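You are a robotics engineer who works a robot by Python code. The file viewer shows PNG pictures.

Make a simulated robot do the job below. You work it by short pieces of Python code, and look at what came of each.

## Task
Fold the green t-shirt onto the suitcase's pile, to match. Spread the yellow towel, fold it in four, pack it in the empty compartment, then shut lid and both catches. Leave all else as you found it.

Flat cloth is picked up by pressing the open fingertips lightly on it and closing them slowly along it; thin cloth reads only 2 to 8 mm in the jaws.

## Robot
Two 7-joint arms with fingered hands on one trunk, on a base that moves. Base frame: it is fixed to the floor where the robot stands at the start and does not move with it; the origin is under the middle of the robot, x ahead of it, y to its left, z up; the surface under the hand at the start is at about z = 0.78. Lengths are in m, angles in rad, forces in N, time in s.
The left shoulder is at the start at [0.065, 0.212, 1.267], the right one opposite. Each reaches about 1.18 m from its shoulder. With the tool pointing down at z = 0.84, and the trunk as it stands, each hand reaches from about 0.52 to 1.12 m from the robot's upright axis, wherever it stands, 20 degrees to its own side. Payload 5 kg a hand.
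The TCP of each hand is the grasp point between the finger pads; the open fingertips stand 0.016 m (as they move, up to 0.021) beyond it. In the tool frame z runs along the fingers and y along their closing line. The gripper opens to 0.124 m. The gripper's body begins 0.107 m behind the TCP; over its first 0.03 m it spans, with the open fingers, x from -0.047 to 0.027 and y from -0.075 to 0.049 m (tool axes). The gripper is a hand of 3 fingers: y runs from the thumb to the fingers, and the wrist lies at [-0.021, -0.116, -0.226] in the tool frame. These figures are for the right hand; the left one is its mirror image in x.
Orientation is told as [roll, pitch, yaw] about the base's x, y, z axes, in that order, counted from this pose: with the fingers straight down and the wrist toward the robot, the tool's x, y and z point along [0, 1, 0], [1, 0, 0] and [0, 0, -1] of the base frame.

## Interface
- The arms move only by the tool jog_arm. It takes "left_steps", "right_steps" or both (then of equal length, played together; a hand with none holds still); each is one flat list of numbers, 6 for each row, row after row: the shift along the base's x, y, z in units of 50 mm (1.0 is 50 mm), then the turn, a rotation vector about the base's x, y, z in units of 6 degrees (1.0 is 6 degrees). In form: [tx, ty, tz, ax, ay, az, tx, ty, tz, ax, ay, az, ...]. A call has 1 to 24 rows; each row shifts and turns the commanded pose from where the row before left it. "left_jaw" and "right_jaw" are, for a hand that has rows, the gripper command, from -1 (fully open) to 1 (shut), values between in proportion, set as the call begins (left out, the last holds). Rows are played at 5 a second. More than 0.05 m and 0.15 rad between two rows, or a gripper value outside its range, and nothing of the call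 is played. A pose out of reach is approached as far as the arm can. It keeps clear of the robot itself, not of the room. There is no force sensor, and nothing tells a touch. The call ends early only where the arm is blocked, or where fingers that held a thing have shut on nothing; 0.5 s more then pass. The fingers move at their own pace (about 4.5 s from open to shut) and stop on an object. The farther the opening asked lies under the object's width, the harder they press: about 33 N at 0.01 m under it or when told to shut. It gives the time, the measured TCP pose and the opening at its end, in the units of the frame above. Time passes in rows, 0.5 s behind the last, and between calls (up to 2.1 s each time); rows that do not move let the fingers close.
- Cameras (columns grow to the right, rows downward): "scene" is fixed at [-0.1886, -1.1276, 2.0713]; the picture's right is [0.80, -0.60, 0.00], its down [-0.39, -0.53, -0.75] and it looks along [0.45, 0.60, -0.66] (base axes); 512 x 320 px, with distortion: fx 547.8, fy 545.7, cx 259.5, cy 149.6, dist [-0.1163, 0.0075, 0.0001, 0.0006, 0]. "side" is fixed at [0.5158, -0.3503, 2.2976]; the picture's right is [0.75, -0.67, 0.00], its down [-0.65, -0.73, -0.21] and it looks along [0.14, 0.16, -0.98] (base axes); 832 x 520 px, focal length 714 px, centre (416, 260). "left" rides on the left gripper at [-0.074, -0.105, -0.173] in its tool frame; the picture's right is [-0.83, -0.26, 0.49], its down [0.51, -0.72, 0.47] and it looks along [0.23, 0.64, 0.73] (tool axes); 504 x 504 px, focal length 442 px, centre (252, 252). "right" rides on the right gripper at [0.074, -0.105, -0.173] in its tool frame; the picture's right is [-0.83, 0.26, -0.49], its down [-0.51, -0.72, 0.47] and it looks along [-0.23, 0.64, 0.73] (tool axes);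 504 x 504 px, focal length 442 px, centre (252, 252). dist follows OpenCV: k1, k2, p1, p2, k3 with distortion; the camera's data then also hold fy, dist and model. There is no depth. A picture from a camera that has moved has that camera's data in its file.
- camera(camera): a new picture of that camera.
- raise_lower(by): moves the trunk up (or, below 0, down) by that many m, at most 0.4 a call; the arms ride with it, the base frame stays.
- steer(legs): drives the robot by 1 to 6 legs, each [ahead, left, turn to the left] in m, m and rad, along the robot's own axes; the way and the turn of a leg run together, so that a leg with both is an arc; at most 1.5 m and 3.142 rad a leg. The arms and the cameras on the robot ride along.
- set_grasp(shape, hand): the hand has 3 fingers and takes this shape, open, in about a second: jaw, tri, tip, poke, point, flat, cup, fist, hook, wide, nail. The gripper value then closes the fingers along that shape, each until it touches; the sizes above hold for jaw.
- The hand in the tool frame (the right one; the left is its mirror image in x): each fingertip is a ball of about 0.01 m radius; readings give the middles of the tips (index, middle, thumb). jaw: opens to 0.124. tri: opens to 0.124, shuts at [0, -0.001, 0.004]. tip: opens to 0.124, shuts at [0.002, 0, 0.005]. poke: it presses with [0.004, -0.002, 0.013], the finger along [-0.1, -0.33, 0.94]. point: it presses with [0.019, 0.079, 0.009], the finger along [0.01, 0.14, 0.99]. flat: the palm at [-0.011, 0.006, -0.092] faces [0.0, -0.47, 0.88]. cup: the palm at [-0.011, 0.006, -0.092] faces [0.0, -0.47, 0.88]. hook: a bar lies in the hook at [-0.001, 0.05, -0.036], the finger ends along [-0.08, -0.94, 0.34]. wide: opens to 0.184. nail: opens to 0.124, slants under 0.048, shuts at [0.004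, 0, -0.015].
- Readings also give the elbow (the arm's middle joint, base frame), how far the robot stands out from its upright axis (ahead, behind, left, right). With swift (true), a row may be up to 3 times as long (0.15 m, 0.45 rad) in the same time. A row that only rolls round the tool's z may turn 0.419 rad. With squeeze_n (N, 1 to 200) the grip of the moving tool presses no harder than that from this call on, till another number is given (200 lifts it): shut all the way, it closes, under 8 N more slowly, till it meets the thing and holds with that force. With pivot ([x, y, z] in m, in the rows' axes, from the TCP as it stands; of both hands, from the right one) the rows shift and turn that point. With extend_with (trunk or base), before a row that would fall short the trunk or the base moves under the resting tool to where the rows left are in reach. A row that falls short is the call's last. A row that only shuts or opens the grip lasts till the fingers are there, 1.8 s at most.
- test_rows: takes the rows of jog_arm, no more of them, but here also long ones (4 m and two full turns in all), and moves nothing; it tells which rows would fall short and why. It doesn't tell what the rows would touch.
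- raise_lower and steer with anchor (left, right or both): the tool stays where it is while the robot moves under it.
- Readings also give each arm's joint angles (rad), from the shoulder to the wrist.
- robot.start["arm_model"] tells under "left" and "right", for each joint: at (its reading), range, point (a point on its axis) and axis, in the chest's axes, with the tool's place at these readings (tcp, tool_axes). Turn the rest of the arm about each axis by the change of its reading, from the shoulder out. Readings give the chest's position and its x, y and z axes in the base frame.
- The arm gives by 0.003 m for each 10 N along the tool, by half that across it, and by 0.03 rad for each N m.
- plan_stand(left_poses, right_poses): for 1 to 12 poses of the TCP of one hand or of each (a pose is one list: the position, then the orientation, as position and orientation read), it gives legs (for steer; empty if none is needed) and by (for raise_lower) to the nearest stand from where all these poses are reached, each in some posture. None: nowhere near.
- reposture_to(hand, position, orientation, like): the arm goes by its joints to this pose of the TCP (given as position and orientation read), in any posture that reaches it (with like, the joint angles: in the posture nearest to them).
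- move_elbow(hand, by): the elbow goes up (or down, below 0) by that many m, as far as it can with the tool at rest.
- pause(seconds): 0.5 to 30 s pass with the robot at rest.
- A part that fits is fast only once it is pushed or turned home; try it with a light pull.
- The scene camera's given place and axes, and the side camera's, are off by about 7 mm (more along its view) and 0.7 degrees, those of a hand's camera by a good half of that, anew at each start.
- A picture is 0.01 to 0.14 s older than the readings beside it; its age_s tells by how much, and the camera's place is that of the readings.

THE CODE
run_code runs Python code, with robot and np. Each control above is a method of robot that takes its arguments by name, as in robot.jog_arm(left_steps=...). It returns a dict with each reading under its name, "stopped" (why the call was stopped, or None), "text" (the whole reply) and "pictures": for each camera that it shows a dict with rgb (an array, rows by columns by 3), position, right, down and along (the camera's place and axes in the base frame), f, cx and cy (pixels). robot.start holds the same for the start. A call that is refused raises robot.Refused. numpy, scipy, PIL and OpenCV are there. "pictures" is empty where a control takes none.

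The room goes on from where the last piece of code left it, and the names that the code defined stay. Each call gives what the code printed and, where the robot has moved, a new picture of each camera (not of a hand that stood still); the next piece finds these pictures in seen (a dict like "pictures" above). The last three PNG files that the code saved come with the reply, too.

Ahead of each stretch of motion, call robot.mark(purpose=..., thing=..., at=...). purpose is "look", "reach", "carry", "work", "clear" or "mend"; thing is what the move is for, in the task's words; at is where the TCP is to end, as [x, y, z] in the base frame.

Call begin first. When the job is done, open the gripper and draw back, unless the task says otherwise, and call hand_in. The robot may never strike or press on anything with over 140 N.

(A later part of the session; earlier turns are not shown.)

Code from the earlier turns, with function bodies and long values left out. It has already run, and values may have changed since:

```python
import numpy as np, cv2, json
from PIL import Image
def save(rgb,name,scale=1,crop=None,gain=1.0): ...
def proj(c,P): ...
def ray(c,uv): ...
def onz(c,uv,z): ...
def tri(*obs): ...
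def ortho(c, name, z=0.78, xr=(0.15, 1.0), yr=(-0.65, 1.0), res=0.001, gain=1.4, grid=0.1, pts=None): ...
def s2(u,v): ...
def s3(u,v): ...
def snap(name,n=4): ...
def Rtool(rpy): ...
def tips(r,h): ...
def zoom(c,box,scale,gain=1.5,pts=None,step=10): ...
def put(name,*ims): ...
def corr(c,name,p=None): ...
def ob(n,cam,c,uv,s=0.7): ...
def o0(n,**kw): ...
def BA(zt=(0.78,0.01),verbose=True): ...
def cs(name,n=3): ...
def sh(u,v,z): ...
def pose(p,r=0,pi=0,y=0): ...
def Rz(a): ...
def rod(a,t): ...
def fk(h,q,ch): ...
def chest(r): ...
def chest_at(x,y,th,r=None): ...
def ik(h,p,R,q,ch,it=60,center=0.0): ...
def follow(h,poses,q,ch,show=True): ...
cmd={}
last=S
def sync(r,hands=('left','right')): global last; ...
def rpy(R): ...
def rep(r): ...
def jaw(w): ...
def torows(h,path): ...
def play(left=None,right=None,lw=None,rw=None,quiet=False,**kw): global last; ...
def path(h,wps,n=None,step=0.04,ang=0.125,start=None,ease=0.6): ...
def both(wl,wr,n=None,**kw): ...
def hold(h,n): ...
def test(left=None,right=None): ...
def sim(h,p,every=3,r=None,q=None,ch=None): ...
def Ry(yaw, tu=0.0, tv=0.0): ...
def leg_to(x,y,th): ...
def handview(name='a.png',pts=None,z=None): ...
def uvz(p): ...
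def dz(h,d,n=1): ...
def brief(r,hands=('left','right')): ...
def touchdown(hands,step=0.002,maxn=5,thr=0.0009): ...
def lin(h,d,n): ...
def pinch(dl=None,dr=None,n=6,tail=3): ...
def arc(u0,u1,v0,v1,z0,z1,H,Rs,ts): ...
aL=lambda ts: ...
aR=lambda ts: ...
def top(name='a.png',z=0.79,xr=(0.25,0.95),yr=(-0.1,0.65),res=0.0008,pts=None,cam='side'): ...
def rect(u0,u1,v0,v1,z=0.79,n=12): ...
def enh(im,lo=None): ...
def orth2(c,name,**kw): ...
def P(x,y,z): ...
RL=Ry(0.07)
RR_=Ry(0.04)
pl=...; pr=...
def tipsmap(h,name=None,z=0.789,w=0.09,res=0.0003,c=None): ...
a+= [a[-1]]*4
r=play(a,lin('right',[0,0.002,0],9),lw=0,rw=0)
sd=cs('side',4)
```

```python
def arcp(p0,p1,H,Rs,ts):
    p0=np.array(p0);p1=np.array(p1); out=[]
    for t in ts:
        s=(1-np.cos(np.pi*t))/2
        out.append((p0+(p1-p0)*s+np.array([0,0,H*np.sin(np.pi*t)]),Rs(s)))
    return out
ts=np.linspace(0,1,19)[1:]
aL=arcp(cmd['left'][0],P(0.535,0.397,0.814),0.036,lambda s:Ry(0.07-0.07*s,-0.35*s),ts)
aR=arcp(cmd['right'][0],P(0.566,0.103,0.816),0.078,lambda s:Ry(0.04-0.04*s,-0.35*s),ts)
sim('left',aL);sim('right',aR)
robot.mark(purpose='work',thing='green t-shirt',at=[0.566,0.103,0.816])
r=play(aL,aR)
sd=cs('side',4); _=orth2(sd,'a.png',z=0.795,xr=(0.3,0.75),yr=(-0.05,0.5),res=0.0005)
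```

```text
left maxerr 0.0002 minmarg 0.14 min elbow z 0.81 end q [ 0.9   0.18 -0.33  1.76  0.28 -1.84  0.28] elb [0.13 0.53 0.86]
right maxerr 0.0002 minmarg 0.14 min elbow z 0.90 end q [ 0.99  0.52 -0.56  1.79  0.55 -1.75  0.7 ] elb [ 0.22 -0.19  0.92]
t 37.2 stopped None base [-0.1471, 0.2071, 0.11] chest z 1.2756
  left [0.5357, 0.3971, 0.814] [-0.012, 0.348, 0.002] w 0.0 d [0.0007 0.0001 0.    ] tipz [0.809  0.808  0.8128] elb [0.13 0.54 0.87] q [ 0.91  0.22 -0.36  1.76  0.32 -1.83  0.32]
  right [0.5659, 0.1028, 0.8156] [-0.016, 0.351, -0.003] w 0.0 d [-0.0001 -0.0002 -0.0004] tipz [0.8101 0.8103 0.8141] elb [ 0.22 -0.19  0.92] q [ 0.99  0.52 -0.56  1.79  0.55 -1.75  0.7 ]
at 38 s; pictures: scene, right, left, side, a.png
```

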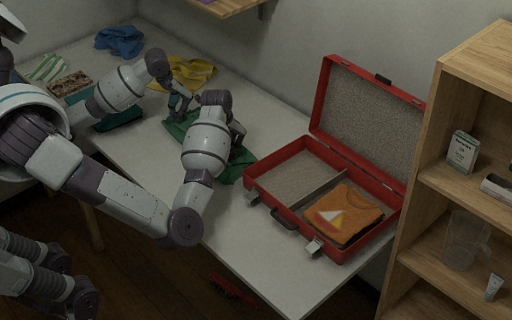

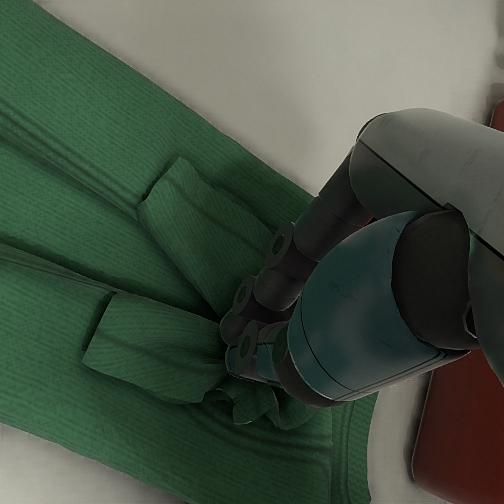

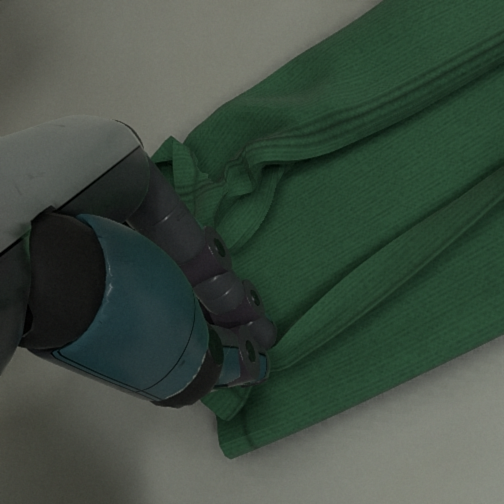

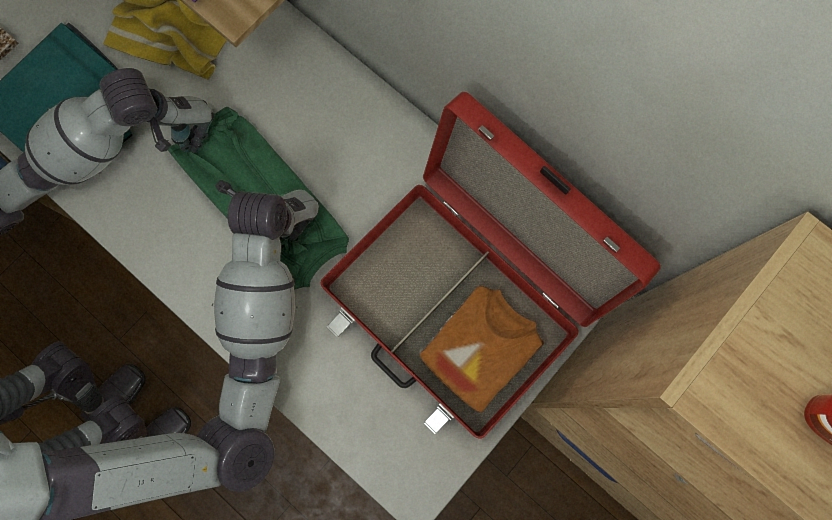

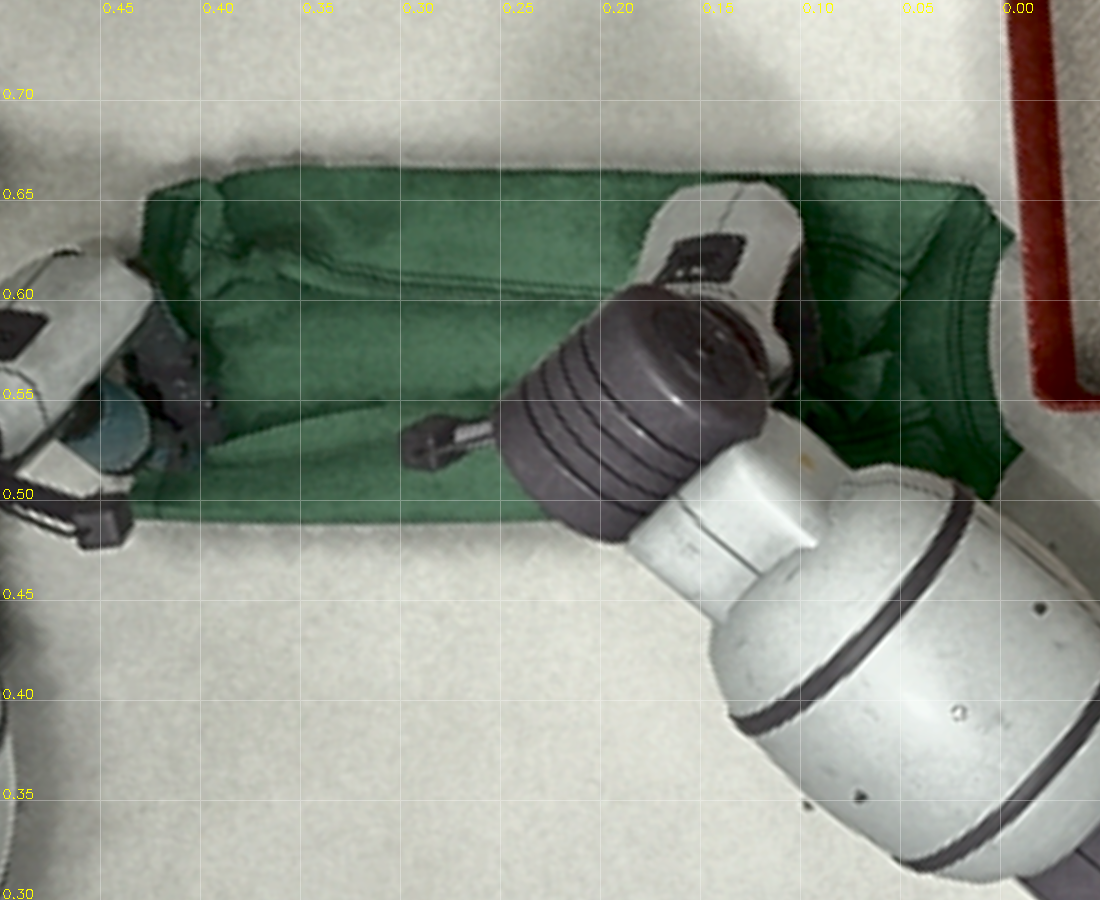

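```python
cr=cs('right',2)
for uv in[(0,423),(100,462),(190,503)]: print(onz(cr,uv,0.791))
robot.mark(purpose='clear',thing='green t-shirt',at=[0.56,0.09,0.90])
a=lin('left',[0.003,0,0.012],5); b=lin('right',[0,0,0.012],5)
a+=path('left',[(P(0.538,0.40,0.85),Ry(0,-0.25)),(P(0.535,0.42,0.89),Ry(0,0))],6,start=a[-1])
b+=path('right',[(P(0.566,0.10,0.855),Ry(0,-0.25)),(P(0.55,0.06,0.90),Ry(0.1,0))],6,start=b[-1])
r=play(a,b,lw=0.03,rw=0.036)
sd=cs('side',4); _=orth2(sd,'a.png',z=0.795,xr=(0.3,0.75),yr=(-0.05,0.5),res=0.0005)
```

```text
[0.4868 0.1844 0.791 ]
[0.4882 0.139  0.791 ]
[0.4875 0.0918 0.791 ]
t 43.2 stopped None base [-0.1471, 0.2071, 0.11] chest z 1.2751
  left [0.5355, 0.4202, 0.8898] [0.0, -0.002, -0.002] w 0.0297 d [ 0.0005  0.0002 -0.0002] tipz [0.8853 0.8848 0.8857] elb [0.09 0.58 0.85] q [ 0.83  0.3  -0.32  2.03  0.26 -1.67  0.33]
  right [0.5502, 0.0596, 0.8997] [0.002, 0.0, 0.1] w 0.0371 d [ 0.0002 -0.0004 -0.0003] tipz [0.8947 0.8946 0.8973] elb [ 0.16 -0.27  0.94] q [ 0.87  0.7  -0.46  2.11  0.49 -1.57  0.69]
at 43 s; pictures: scene, right, left, side, a.png
```

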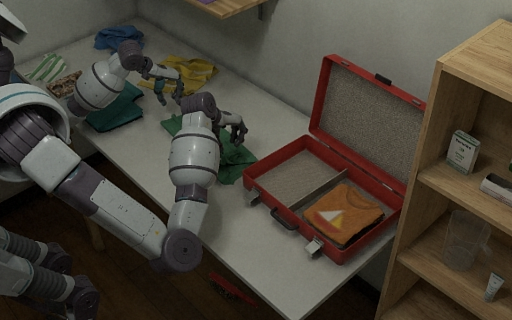

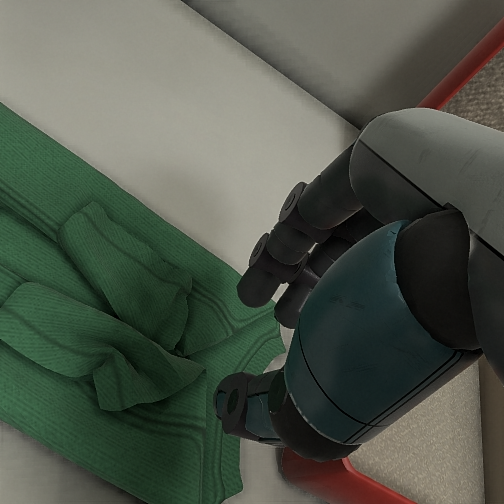

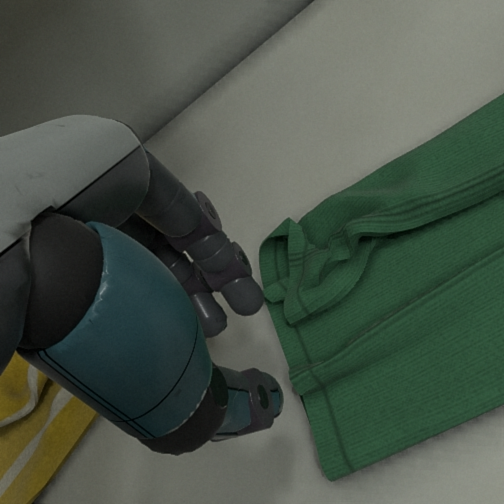

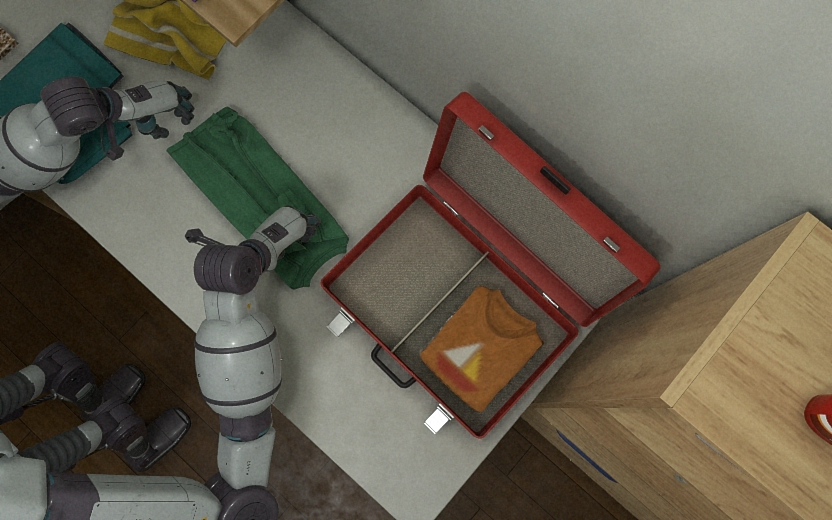

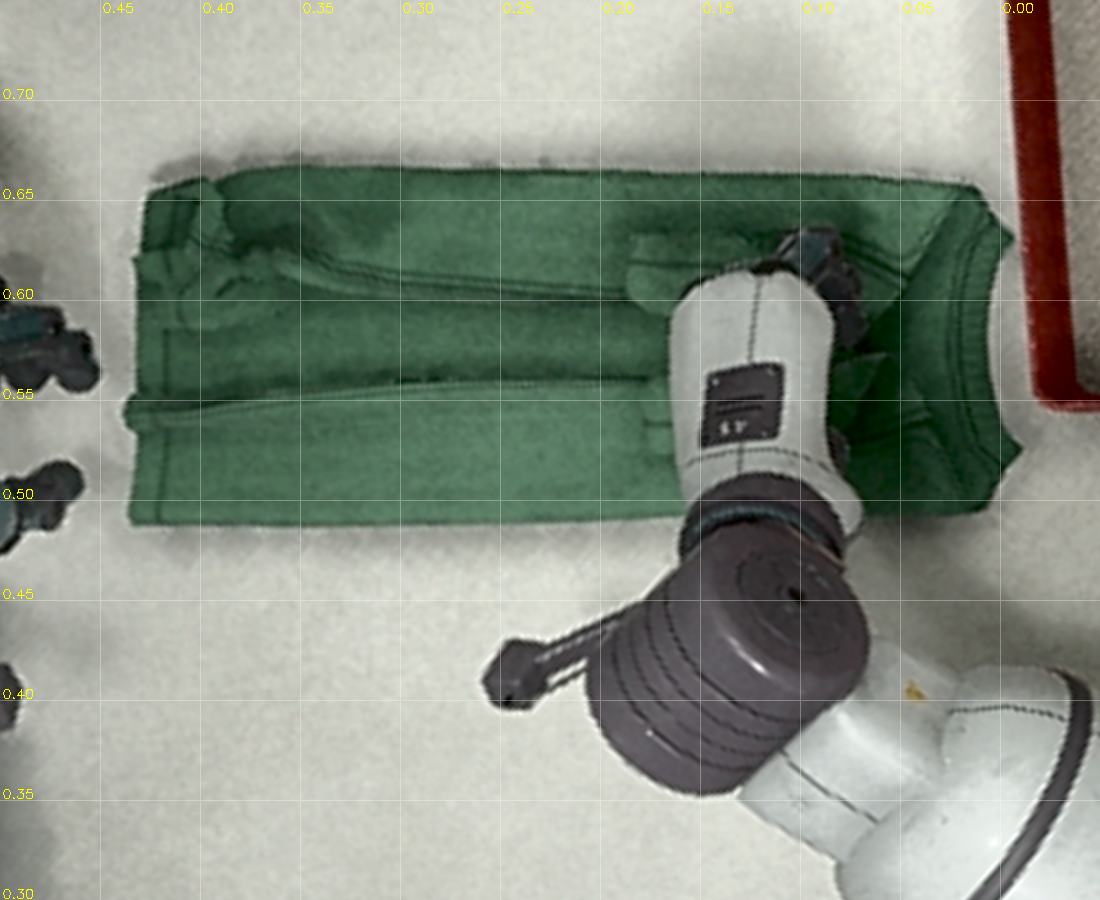

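```python
cl=cs('left',5); sd=cs('side',8); cr=cs('right',4)
d=dict(cl); d['rgb']=enh(cl['rgb']); e=dict(sd); e['rgb']=enh(sd['rgb'])
put('a.png',zoom(d,(240,170,420,350),5,gain=1.3,step=20),zoom(e,(195,95,265,165),10,gain=1.3))
print(tri((cl,(290,218)),(sd,(234.5,108))))
```

```text
(array([0.659 , 0.3925, 0.8175]), [0.006085019747259452, 0.006085019747259506])
at 43 s; pictures: a.png
```

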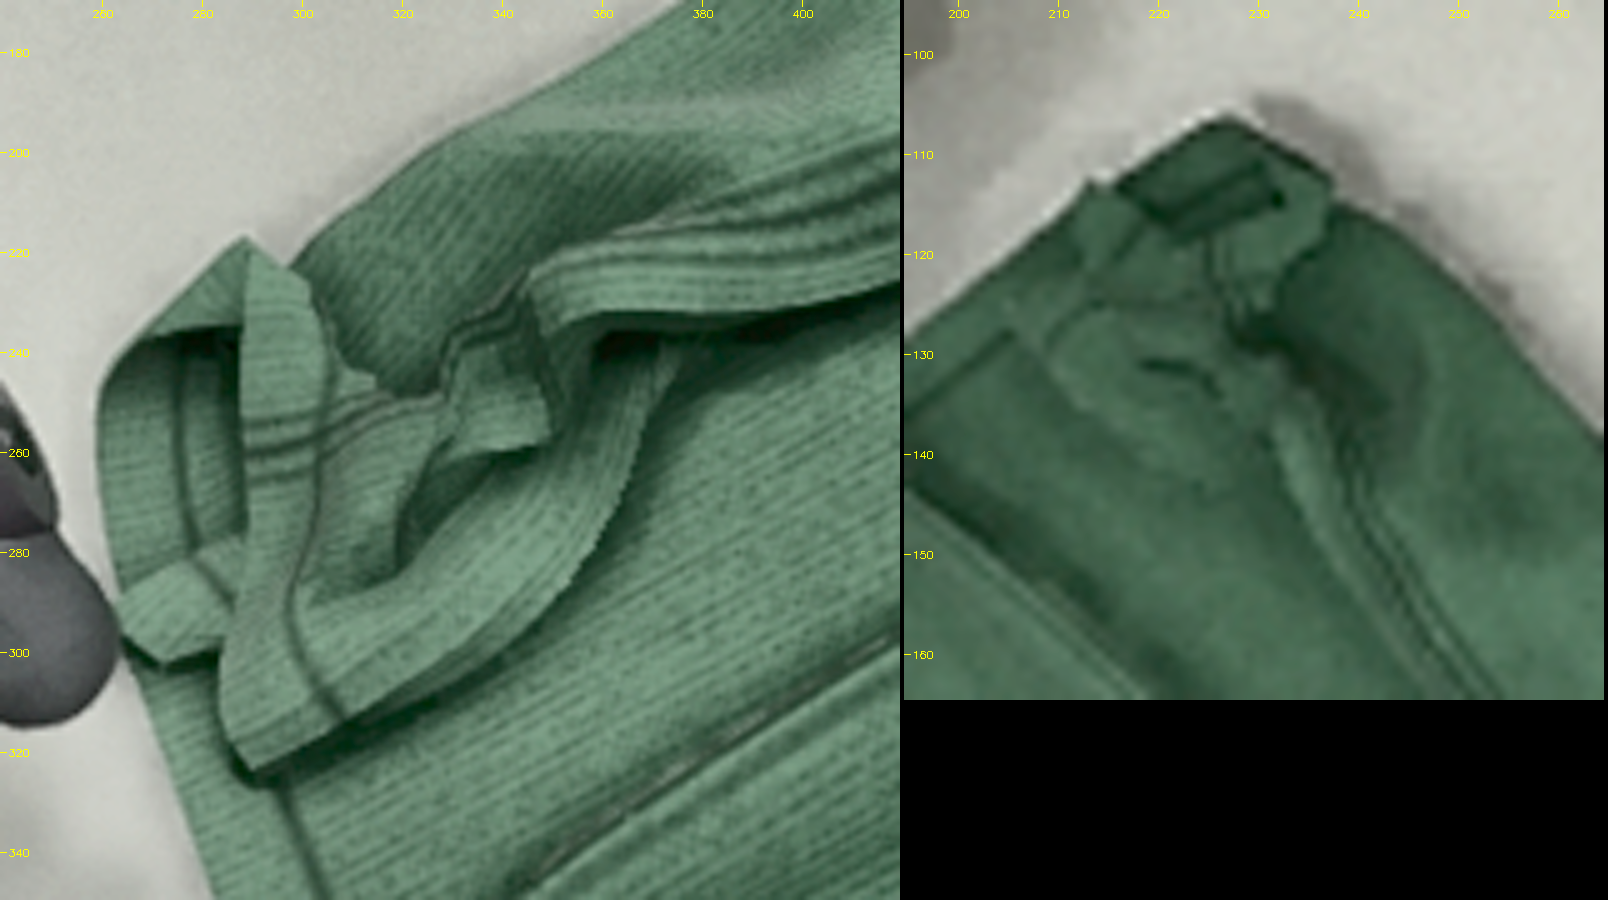

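```python
TH=0.0; U=np.array([1.,0,0]); V=np.array([0,-1.,0])
RL=Ry(-np.pi/2); RR_=Ry(np.pi/2)
pl,pr=both([(P(0.515,0.42,0.875),Ry(-1.1)),(P(0.508,0.412,0.822),RL)],[(P(0.62,0.30,0.895),Ry(1.15)),(P(0.632,0.405,0.86),RR_),(P(0.632,0.410,0.836),RR_)],n=18)
ql=sim('left',pl);qr=sim('right',pr)
ts=np.linspace(0,1,23)[1:]
aL=arcp(P(0.508,0.431,0.801),P(0.508,0.055,0.826),0.105,lambda s:Ry(-np.pi/2,0,-0.3*s),ts)
aR=arcp(P(0.632,0.431,0.801),P(0.632,0.055,0.826),0.105,lambda s:Ry(np.pi/2,0,-0.3*s),ts)
sim('left',aL,q=ql);sim('right',aR,q=qr)
test(pl[2::3]+aL[::2],pr[2::3]+aR[::2])
```

```text
left maxerr 0.0000 minmarg 0.34 min elbow z 0.86 end q [ 0.98  0.46 -0.44  1.64  1.26 -1.67 -1.07] elb [0.13 0.65 0.91]
right maxerr 0.0002 minmarg 0.42 min elbow z 0.94 end q [ 1.34  0.17 -0.84  1.22  1.18 -1.31 -0.77] elb [ 0.34 -0.01  0.99]
left maxerr 0.0002 minmarg 0.21 min elbow z 0.91 end q [ 1.22 -0.04 -0.92  1.44  0.83 -1.66 -0.62] elb [0.25 0.42 0.94]
right maxerr 0.0000 minmarg 0.54 min elbow z 0.96 end q [ 1.06  0.63 -0.45  1.33  1.66 -1.41 -1.26] elb [ 0.23 -0.24  0.96]
every row is in reach
left fingertips at the last pose, as now bent (base frame): [[0.5, 0.034, 0.828], [0.524, 0.034, 0.828], [0.508, 0.083, 0.844]]
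right fingertips at the last pose, as now bent (base frame): [[0.625, 0.084, 0.844], [0.649, 0.084, 0.844], [0.632, 0.029, 0.829]]
at 43 s; pictures: scene, side
```

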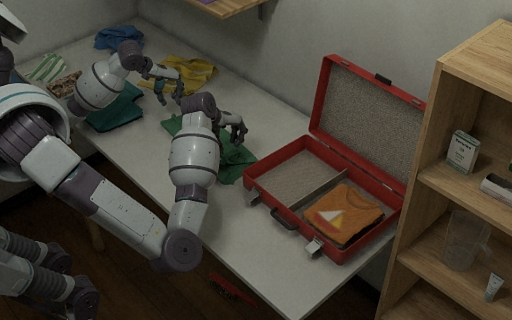

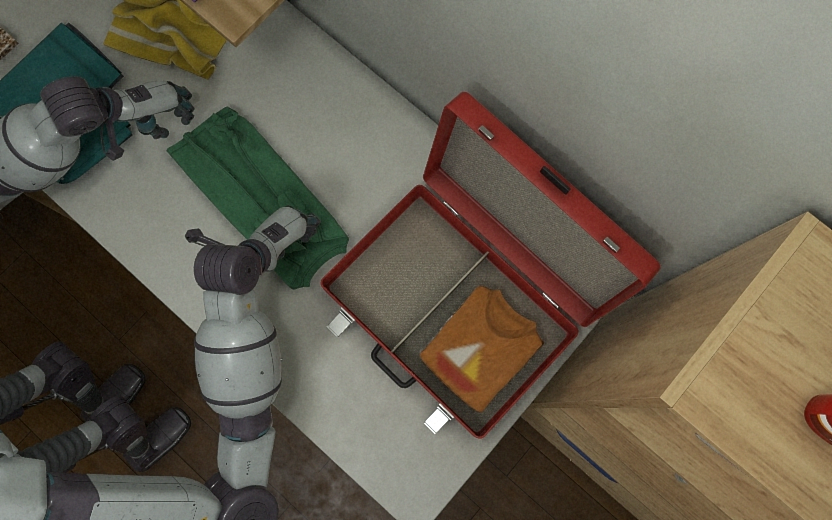

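```python
robot.mark(purpose='reach',thing='green t-shirt',at=[0.632,0.41,0.80])
r=play(pl,pr,lw=0.033,rw=0.037)
put('a.png',tipsmap('left',z=0.792),tipsmap('right',z=0.792))
```

```text
t 47.3 stopped None base [-0.1471, 0.2071, 0.11] chest z 1.2752
  left [0.5085, 0.412, 0.8222] [0.003, -0.005, -1.576] w 0.0318 d [0.0005 0.     0.0002] tipz [0.8171 0.817  0.8177] elb [0.13 0.65 0.91] q [ 0.99  0.46 -0.45  1.64  1.27 -1.67 -1.08]
  right [0.6319, 0.4096, 0.8364] [-0.002, -0.002, 1.571] w 0.0381 d [-0.0001 -0.0004  0.0004] tipz [0.8313 0.8314 0.8336] elb [ 0.33 -0.    0.99] q [ 1.33  0.17 -0.82  1.22  1.17 -1.32 -0.77]
at 47 s; pictures: scene, right, left, side, a.png
```

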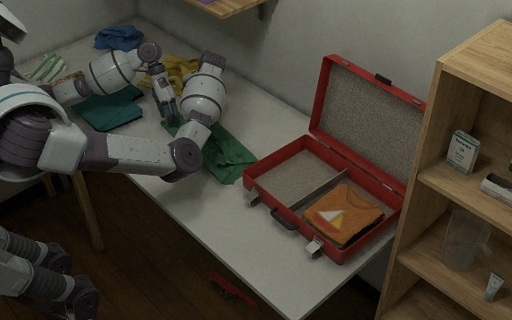

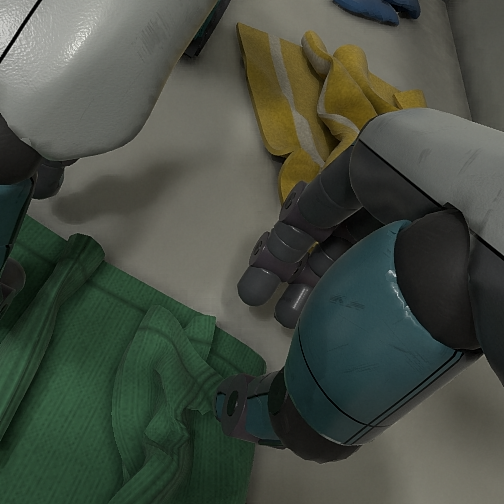

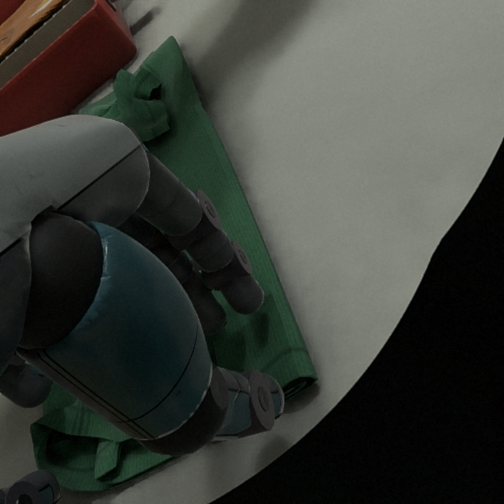

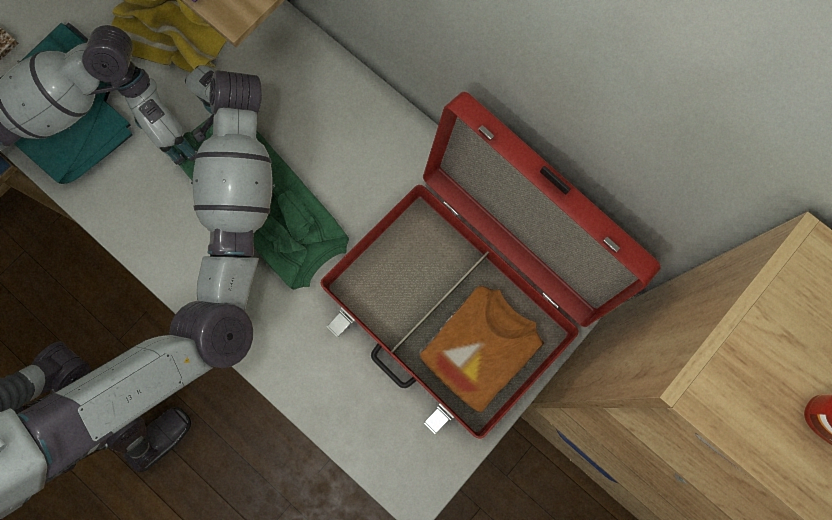

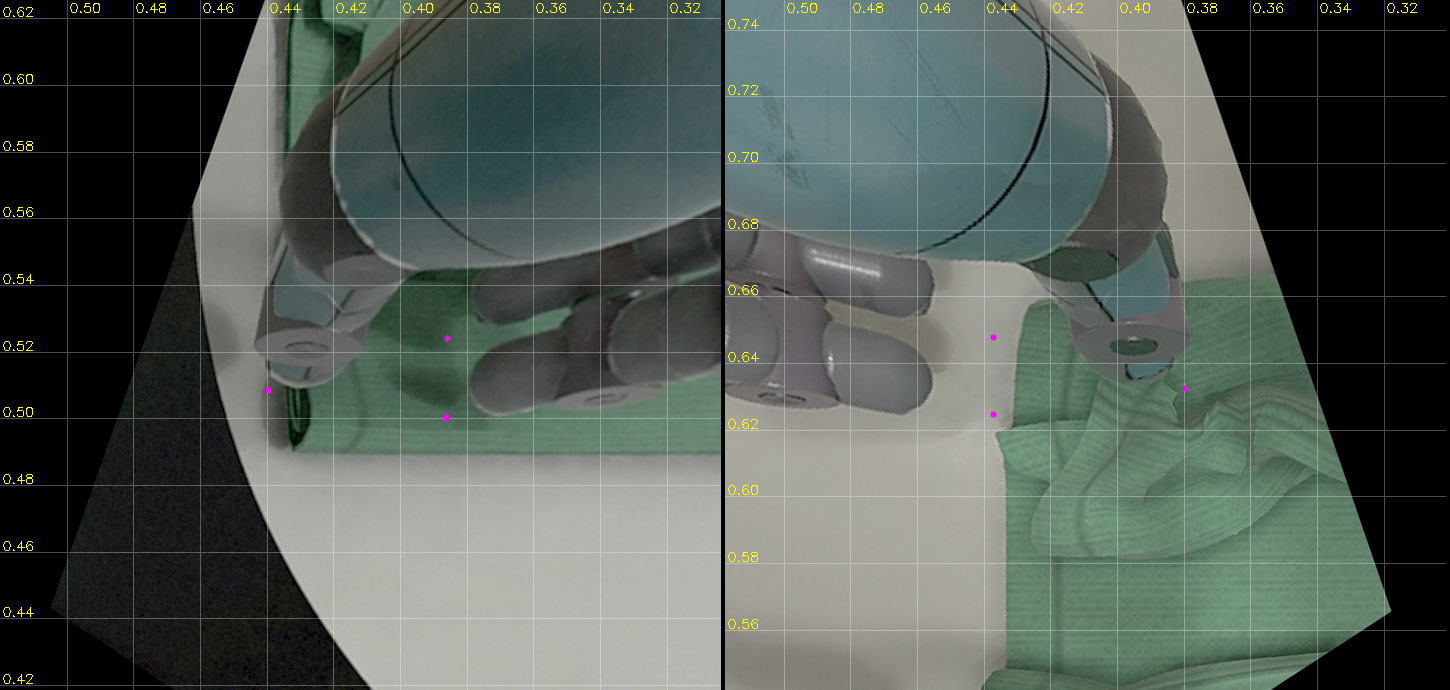

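```python
r=play(path('left',[(P(0.508,0.409,0.805),RL)],4),path('right',[(P(0.634,0.408,0.805),RR_)],4),quiet=True); brief(r)
r=touchdown(['left','right'],step=0.0025,maxn=3,thr=0.0014)
```

```text
l cmdz 0.8050 d [ 0.7 -0.6 -0.1] ori [-5. -2. -3.] tips [5.2 5.4 4.4] | r cmdz 0.8050 d [ 0.6 -0.6  0.1] ori [ 2. -2. -2.] tips [5.1 5.1 2.7]
l cmdz 0.8025 d [ 0.6 -0.6  1.3] ori [-5. -3. -3.] tips [5.2 3.8 4.4] | r cmdz 0.8025 d [ 0.2 -0.7  0.2] ori [ 2. -2. -2.] tips [5.1 5.1 2.7]
left touch at 0.8025 0.0014 0.0016
l cmdz 0.8025 d [ 0.7 -0.6  1.7] ori [-7. -4. -3.] tips [5.2 5.  4.4] | r cmdz 0.8000 d [-0.1 -0.7  0.8] ori [ 2. -4.  0.] tips [5.1 5.1 3.2]
l cmdz 0.8025 d [ 0.4 -0.7  1.7] ori [-7. -4. -3.] tips [5.1 5.  4.4] | r cmdz 0.7975 d [ 0.  -0.5  2.3] ori [ 0. -4.  0.] tips [5.1 5.1 3.3]
right touch at 0.7975 0.0022 0.0006
at 51 s; pictures: scene, right, left, side
```

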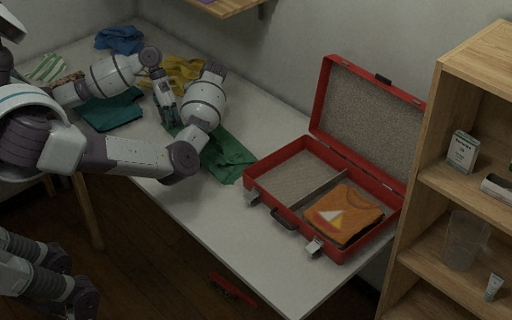

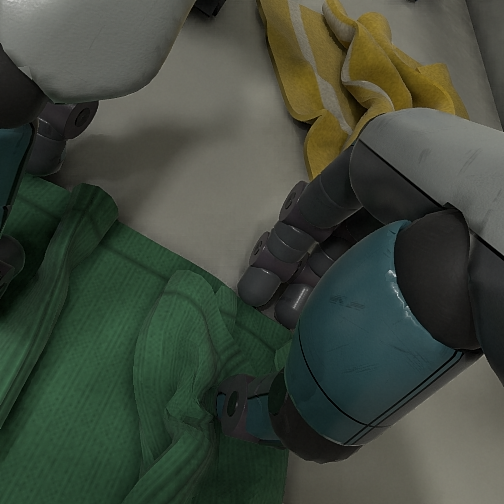

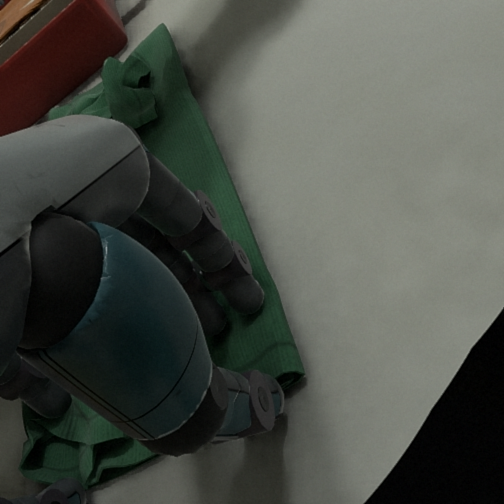

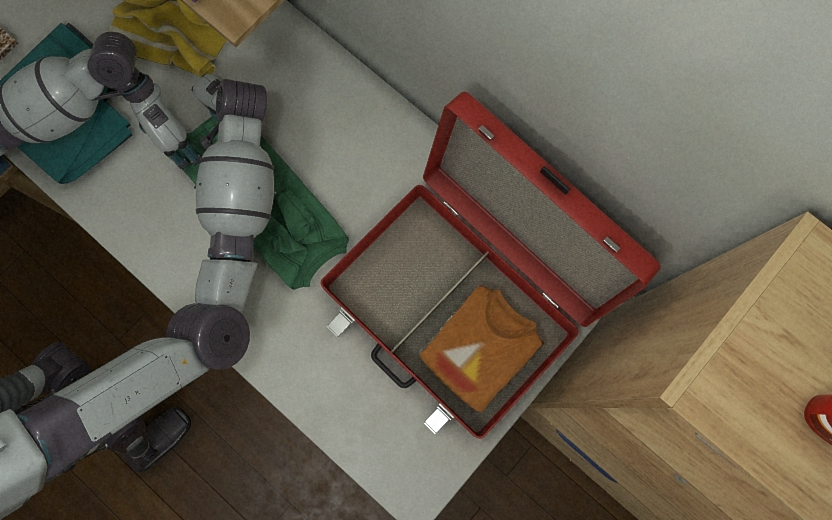

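```python
robot.mark(purpose='work',thing='green t-shirt',at=[0.634,0.055,0.826])
RL2=Ry(-np.pi/2,0,0.06)
a=[(P(0.508,0.409+0.002*i,0.8008),RL2) for i in range(8)]; b=[(P(0.634,0.408+0.002*i,0.7985),RR_) for i in range(8)]
a+=[(P(0.508,0.423,0.801),RL2),(P(0.508,0.427,0.806),RL2),(P(0.508,0.429,0.814),RL),(P(0.508,0.424,0.826),RL),(P(0.508,0.415,0.84),RL)]
b+=[(P(0.634,0.422,0.799),RR_),(P(0.634,0.427,0.805),RR_),(P(0.634,0.429,0.813),RR_),(P(0.634,0.424,0.825),RR_),(P(0.634,0.415,0.839),RR_)]
r=play(a,b,lw=0,rw=0)
print(r['left_fingertips'],r['right_fingertips'])
sd=cs('side',4); _=orth2(sd,'a.png',z=0.795,xr=(0.3,0.75),yr=(-0.05,0.5),res=0.0006)
```

```text
t 53.7 stopped None base [-0.1472, 0.207, 0.11] chest z 1.2756
  left [0.508, 0.4145, 0.8398] [0.0, 0.002, -1.573] w 0.0 d [ 0.     -0.0005 -0.0002] tipz [0.8343 0.8368 0.8361] elb [0.13 0.65 0.92] q [ 1.    0.46 -0.44  1.66  1.27 -1.7  -1.06]
  right [0.6336, 0.4142, 0.8392] [-0.004, -0.004, 1.569] w 0.0 d [-0.0004 -0.0008  0.0002] tipz [0.8339 0.834  0.8353] elb [ 0.34 -0.    0.99] q [ 1.34  0.16 -0.83  1.21  1.17 -1.31 -0.77]
[[-0.0092, 0.0076, 0.0055], [0.0161, 0.0028, 0.003], [0.0, -0.0109, 0.0037]] [[0.01, 0.0038, 0.0053], [-0.0109, 0.0034, 0.0053], [0.0018, -0.0101, 0.0039]]
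at 54 s; pictures: scene, right, left, side, a.png
```

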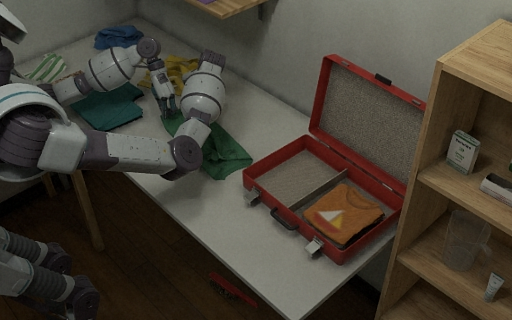

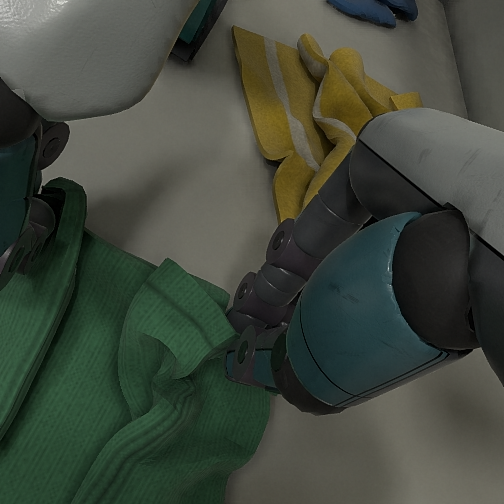

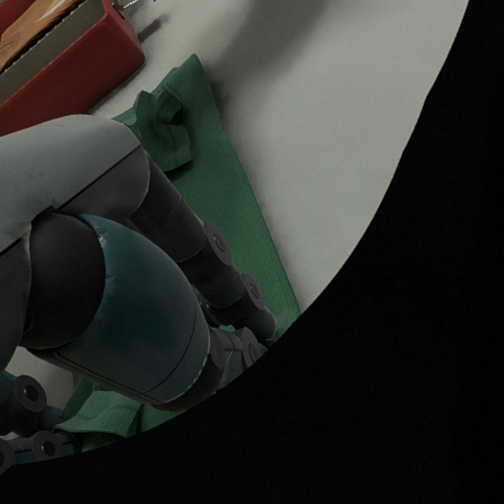

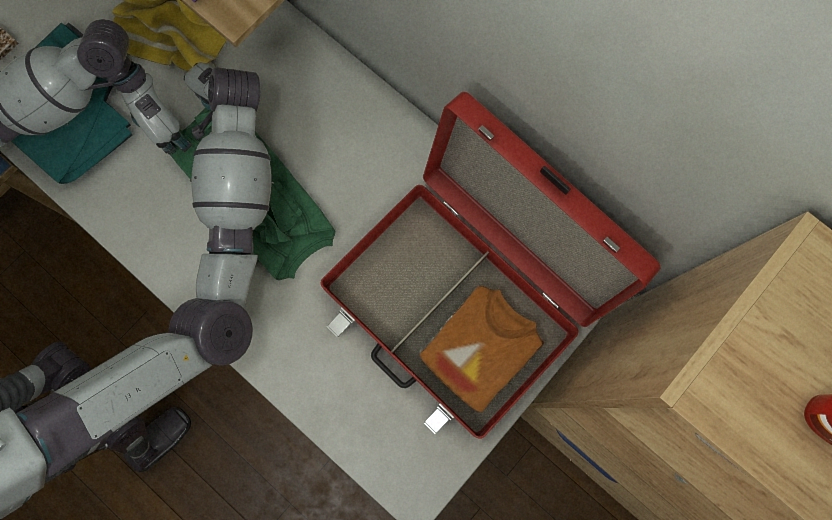

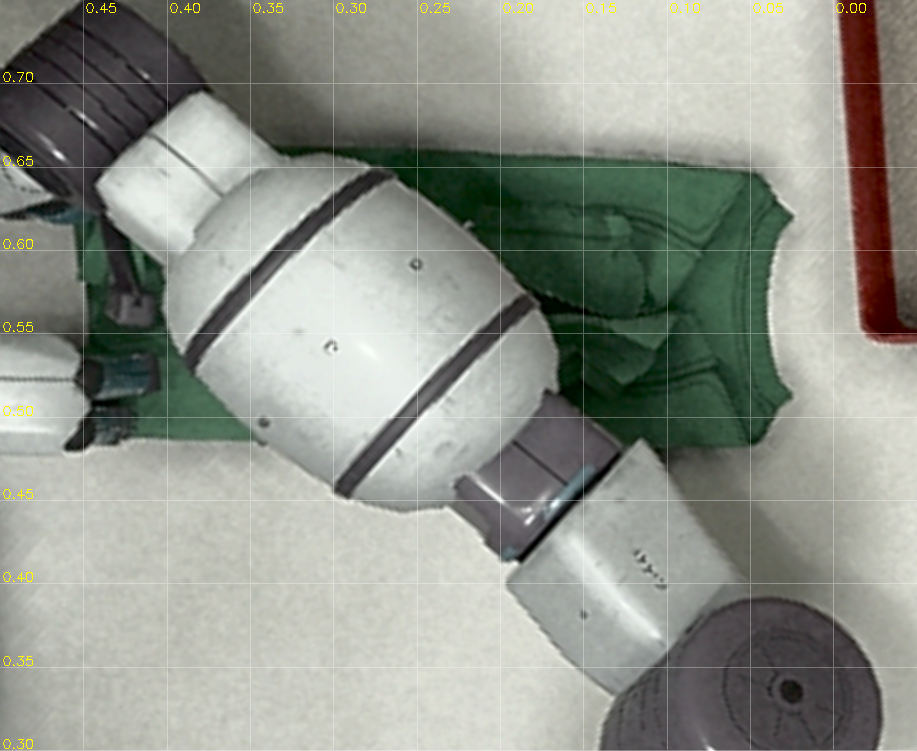

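```python
ts=np.linspace(0.125,1,21)[1:]
aL=arcp(P(0.508,0.430,0.801),P(0.498,0.056,0.828),0.105,lambda s:Ry(-np.pi/2-0.02*s,0,-0.3*s),ts)
aR=arcp(P(0.634,0.430,0.800),P(0.624,0.056,0.828),0.105,lambda s:Ry(np.pi/2-0.02*s,0,-0.3*s),ts)
r=play(aL,aR)
sd=cs('side',4); _=orth2(sd,'a.png',z=0.80,xr=(0.3,0.75),yr=(-0.1,0.45),res=0.0006)
```

```text
t 58.4 stopped None base [-0.1471, 0.2071, 0.11] chest z 1.275
  left [0.498, 0.0561, 0.8281] [-0.003, 0.299, -1.595] w 0.0 d [0.     0.0001 0.0001] tipz [0.8209 0.8249 0.8267] elb [0.28 0.46 0.99] q [ 1.34  0.05 -1.11  1.47  1.02 -1.54 -0.53]
  right [0.6237, 0.056, 0.828] [0.006, -0.3, 1.554] w 0.0 d [-0.0003  0.      0.    ] tipz [0.8241 0.8239 0.8213] elb [ 0.22 -0.24  0.96] q [ 1.03  0.63 -0.42  1.37  1.65 -1.41 -1.23]
at 59 s; pictures: scene, right, left, side, a.png
```

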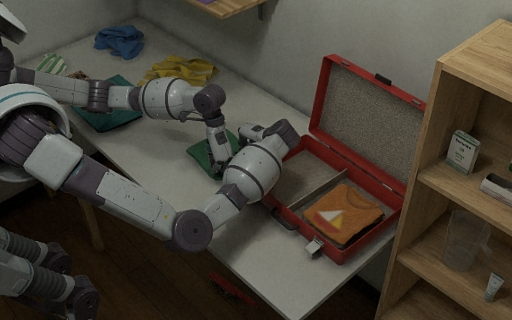

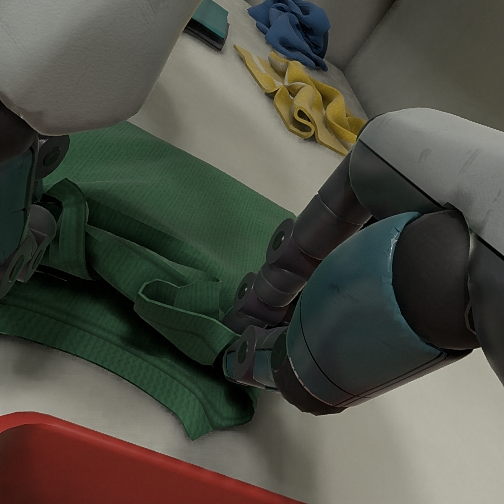

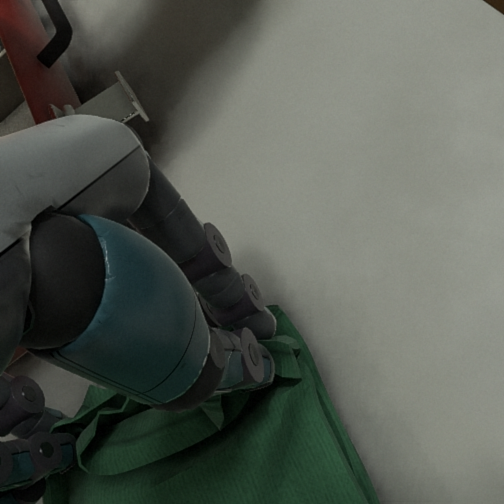

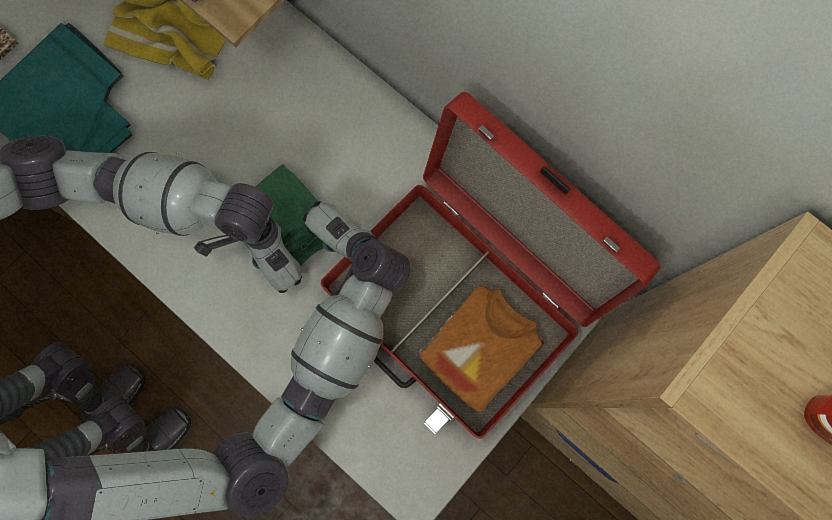

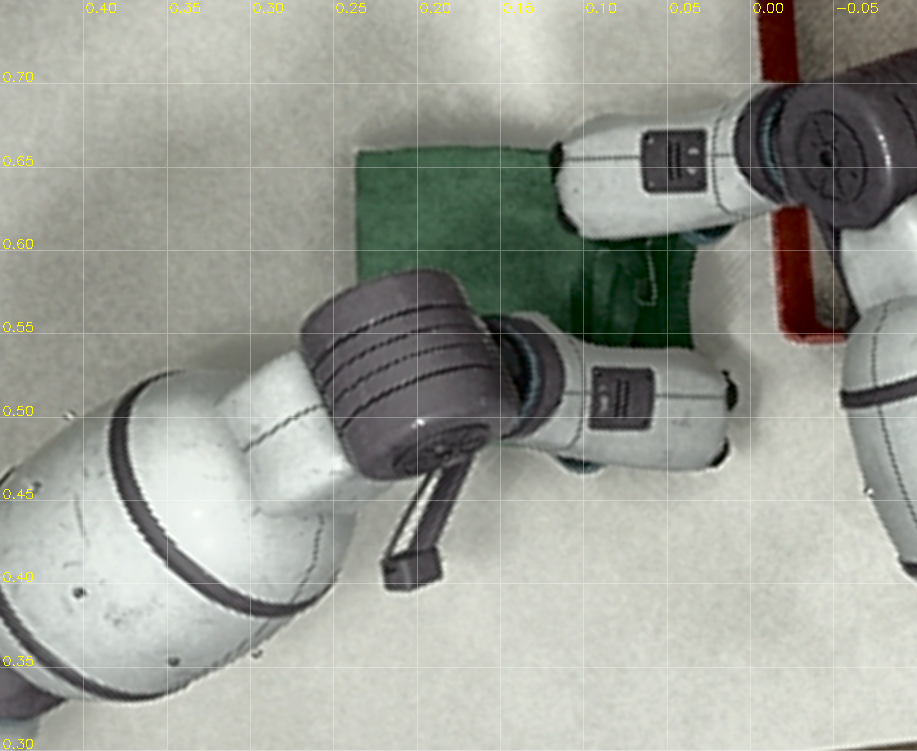

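```python
robot.mark(purpose='clear',thing='green t-shirt',at=[0.63,0.09,0.90])
a=lin('left',[0,0,0.012],5); b=lin('right',[0,0,0.012],5)
a+=path('left',[(P(0.498,0.058,0.865),Ry(-np.pi/2,0,-0.25)),(P(0.47,0.11,0.91),Ry(-1.0))],7,start=a[-1])
b+=path('right',[(P(0.624,0.058,0.865),Ry(np.pi/2,0,-0.25)),(P(0.65,0.08,0.91),Ry(np.pi/2))],7,start=b[-1])
r=play(a,b,lw=0.034,rw=0.036)
sd=cs('side',6); sc=cs('scene',6)
print('bookcase top corner',tri((sd,s2(1322,797)),(sc,s3(1312,184))), tri((sd,s2(1616,425)),(sc,s3(1500,58))))
_=orth2(sd,'a.png',z=0.80,xr=(0.3,0.75),yr=(-0.1,0.45),res=0.0006)
```

```text
t 62.1 stopped None base [-0.1471, 0.2071, 0.11] chest z 1.2749
  left [0.4703, 0.1096, 0.91] [0.003, 0.0, -1.0] w 0.0357 d [ 0.0003 -0.0004  0.    ] tipz [0.9053 0.9042 0.9079] elb [0.21 0.55 0.93] q [ 1.17  0.25 -0.9   1.93  0.79 -1.46  0.06]
  right [0.6504, 0.0791, 0.9099] [0.0, 0.004, 1.571] w 0.0367 d [ 0.0004 -0.0009 -0.0001] tipz [0.9051 0.9049 0.9053] elb [ 0.29 -0.22  1.02] q [ 1.26  0.61 -0.58  1.43  1.43 -1.55 -0.98]
bookcase top corner (array([ 0.7399, -0.5345,  1.446 ]), [0.0005738759689707559, 0.0005738759689705653]) (array([ 1.0373, -0.499 ,  1.4469]), [0.0010452815185662803, 0.0010452815185665804])
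at 62 s; pictures: scene, right, left, side, a.png
```

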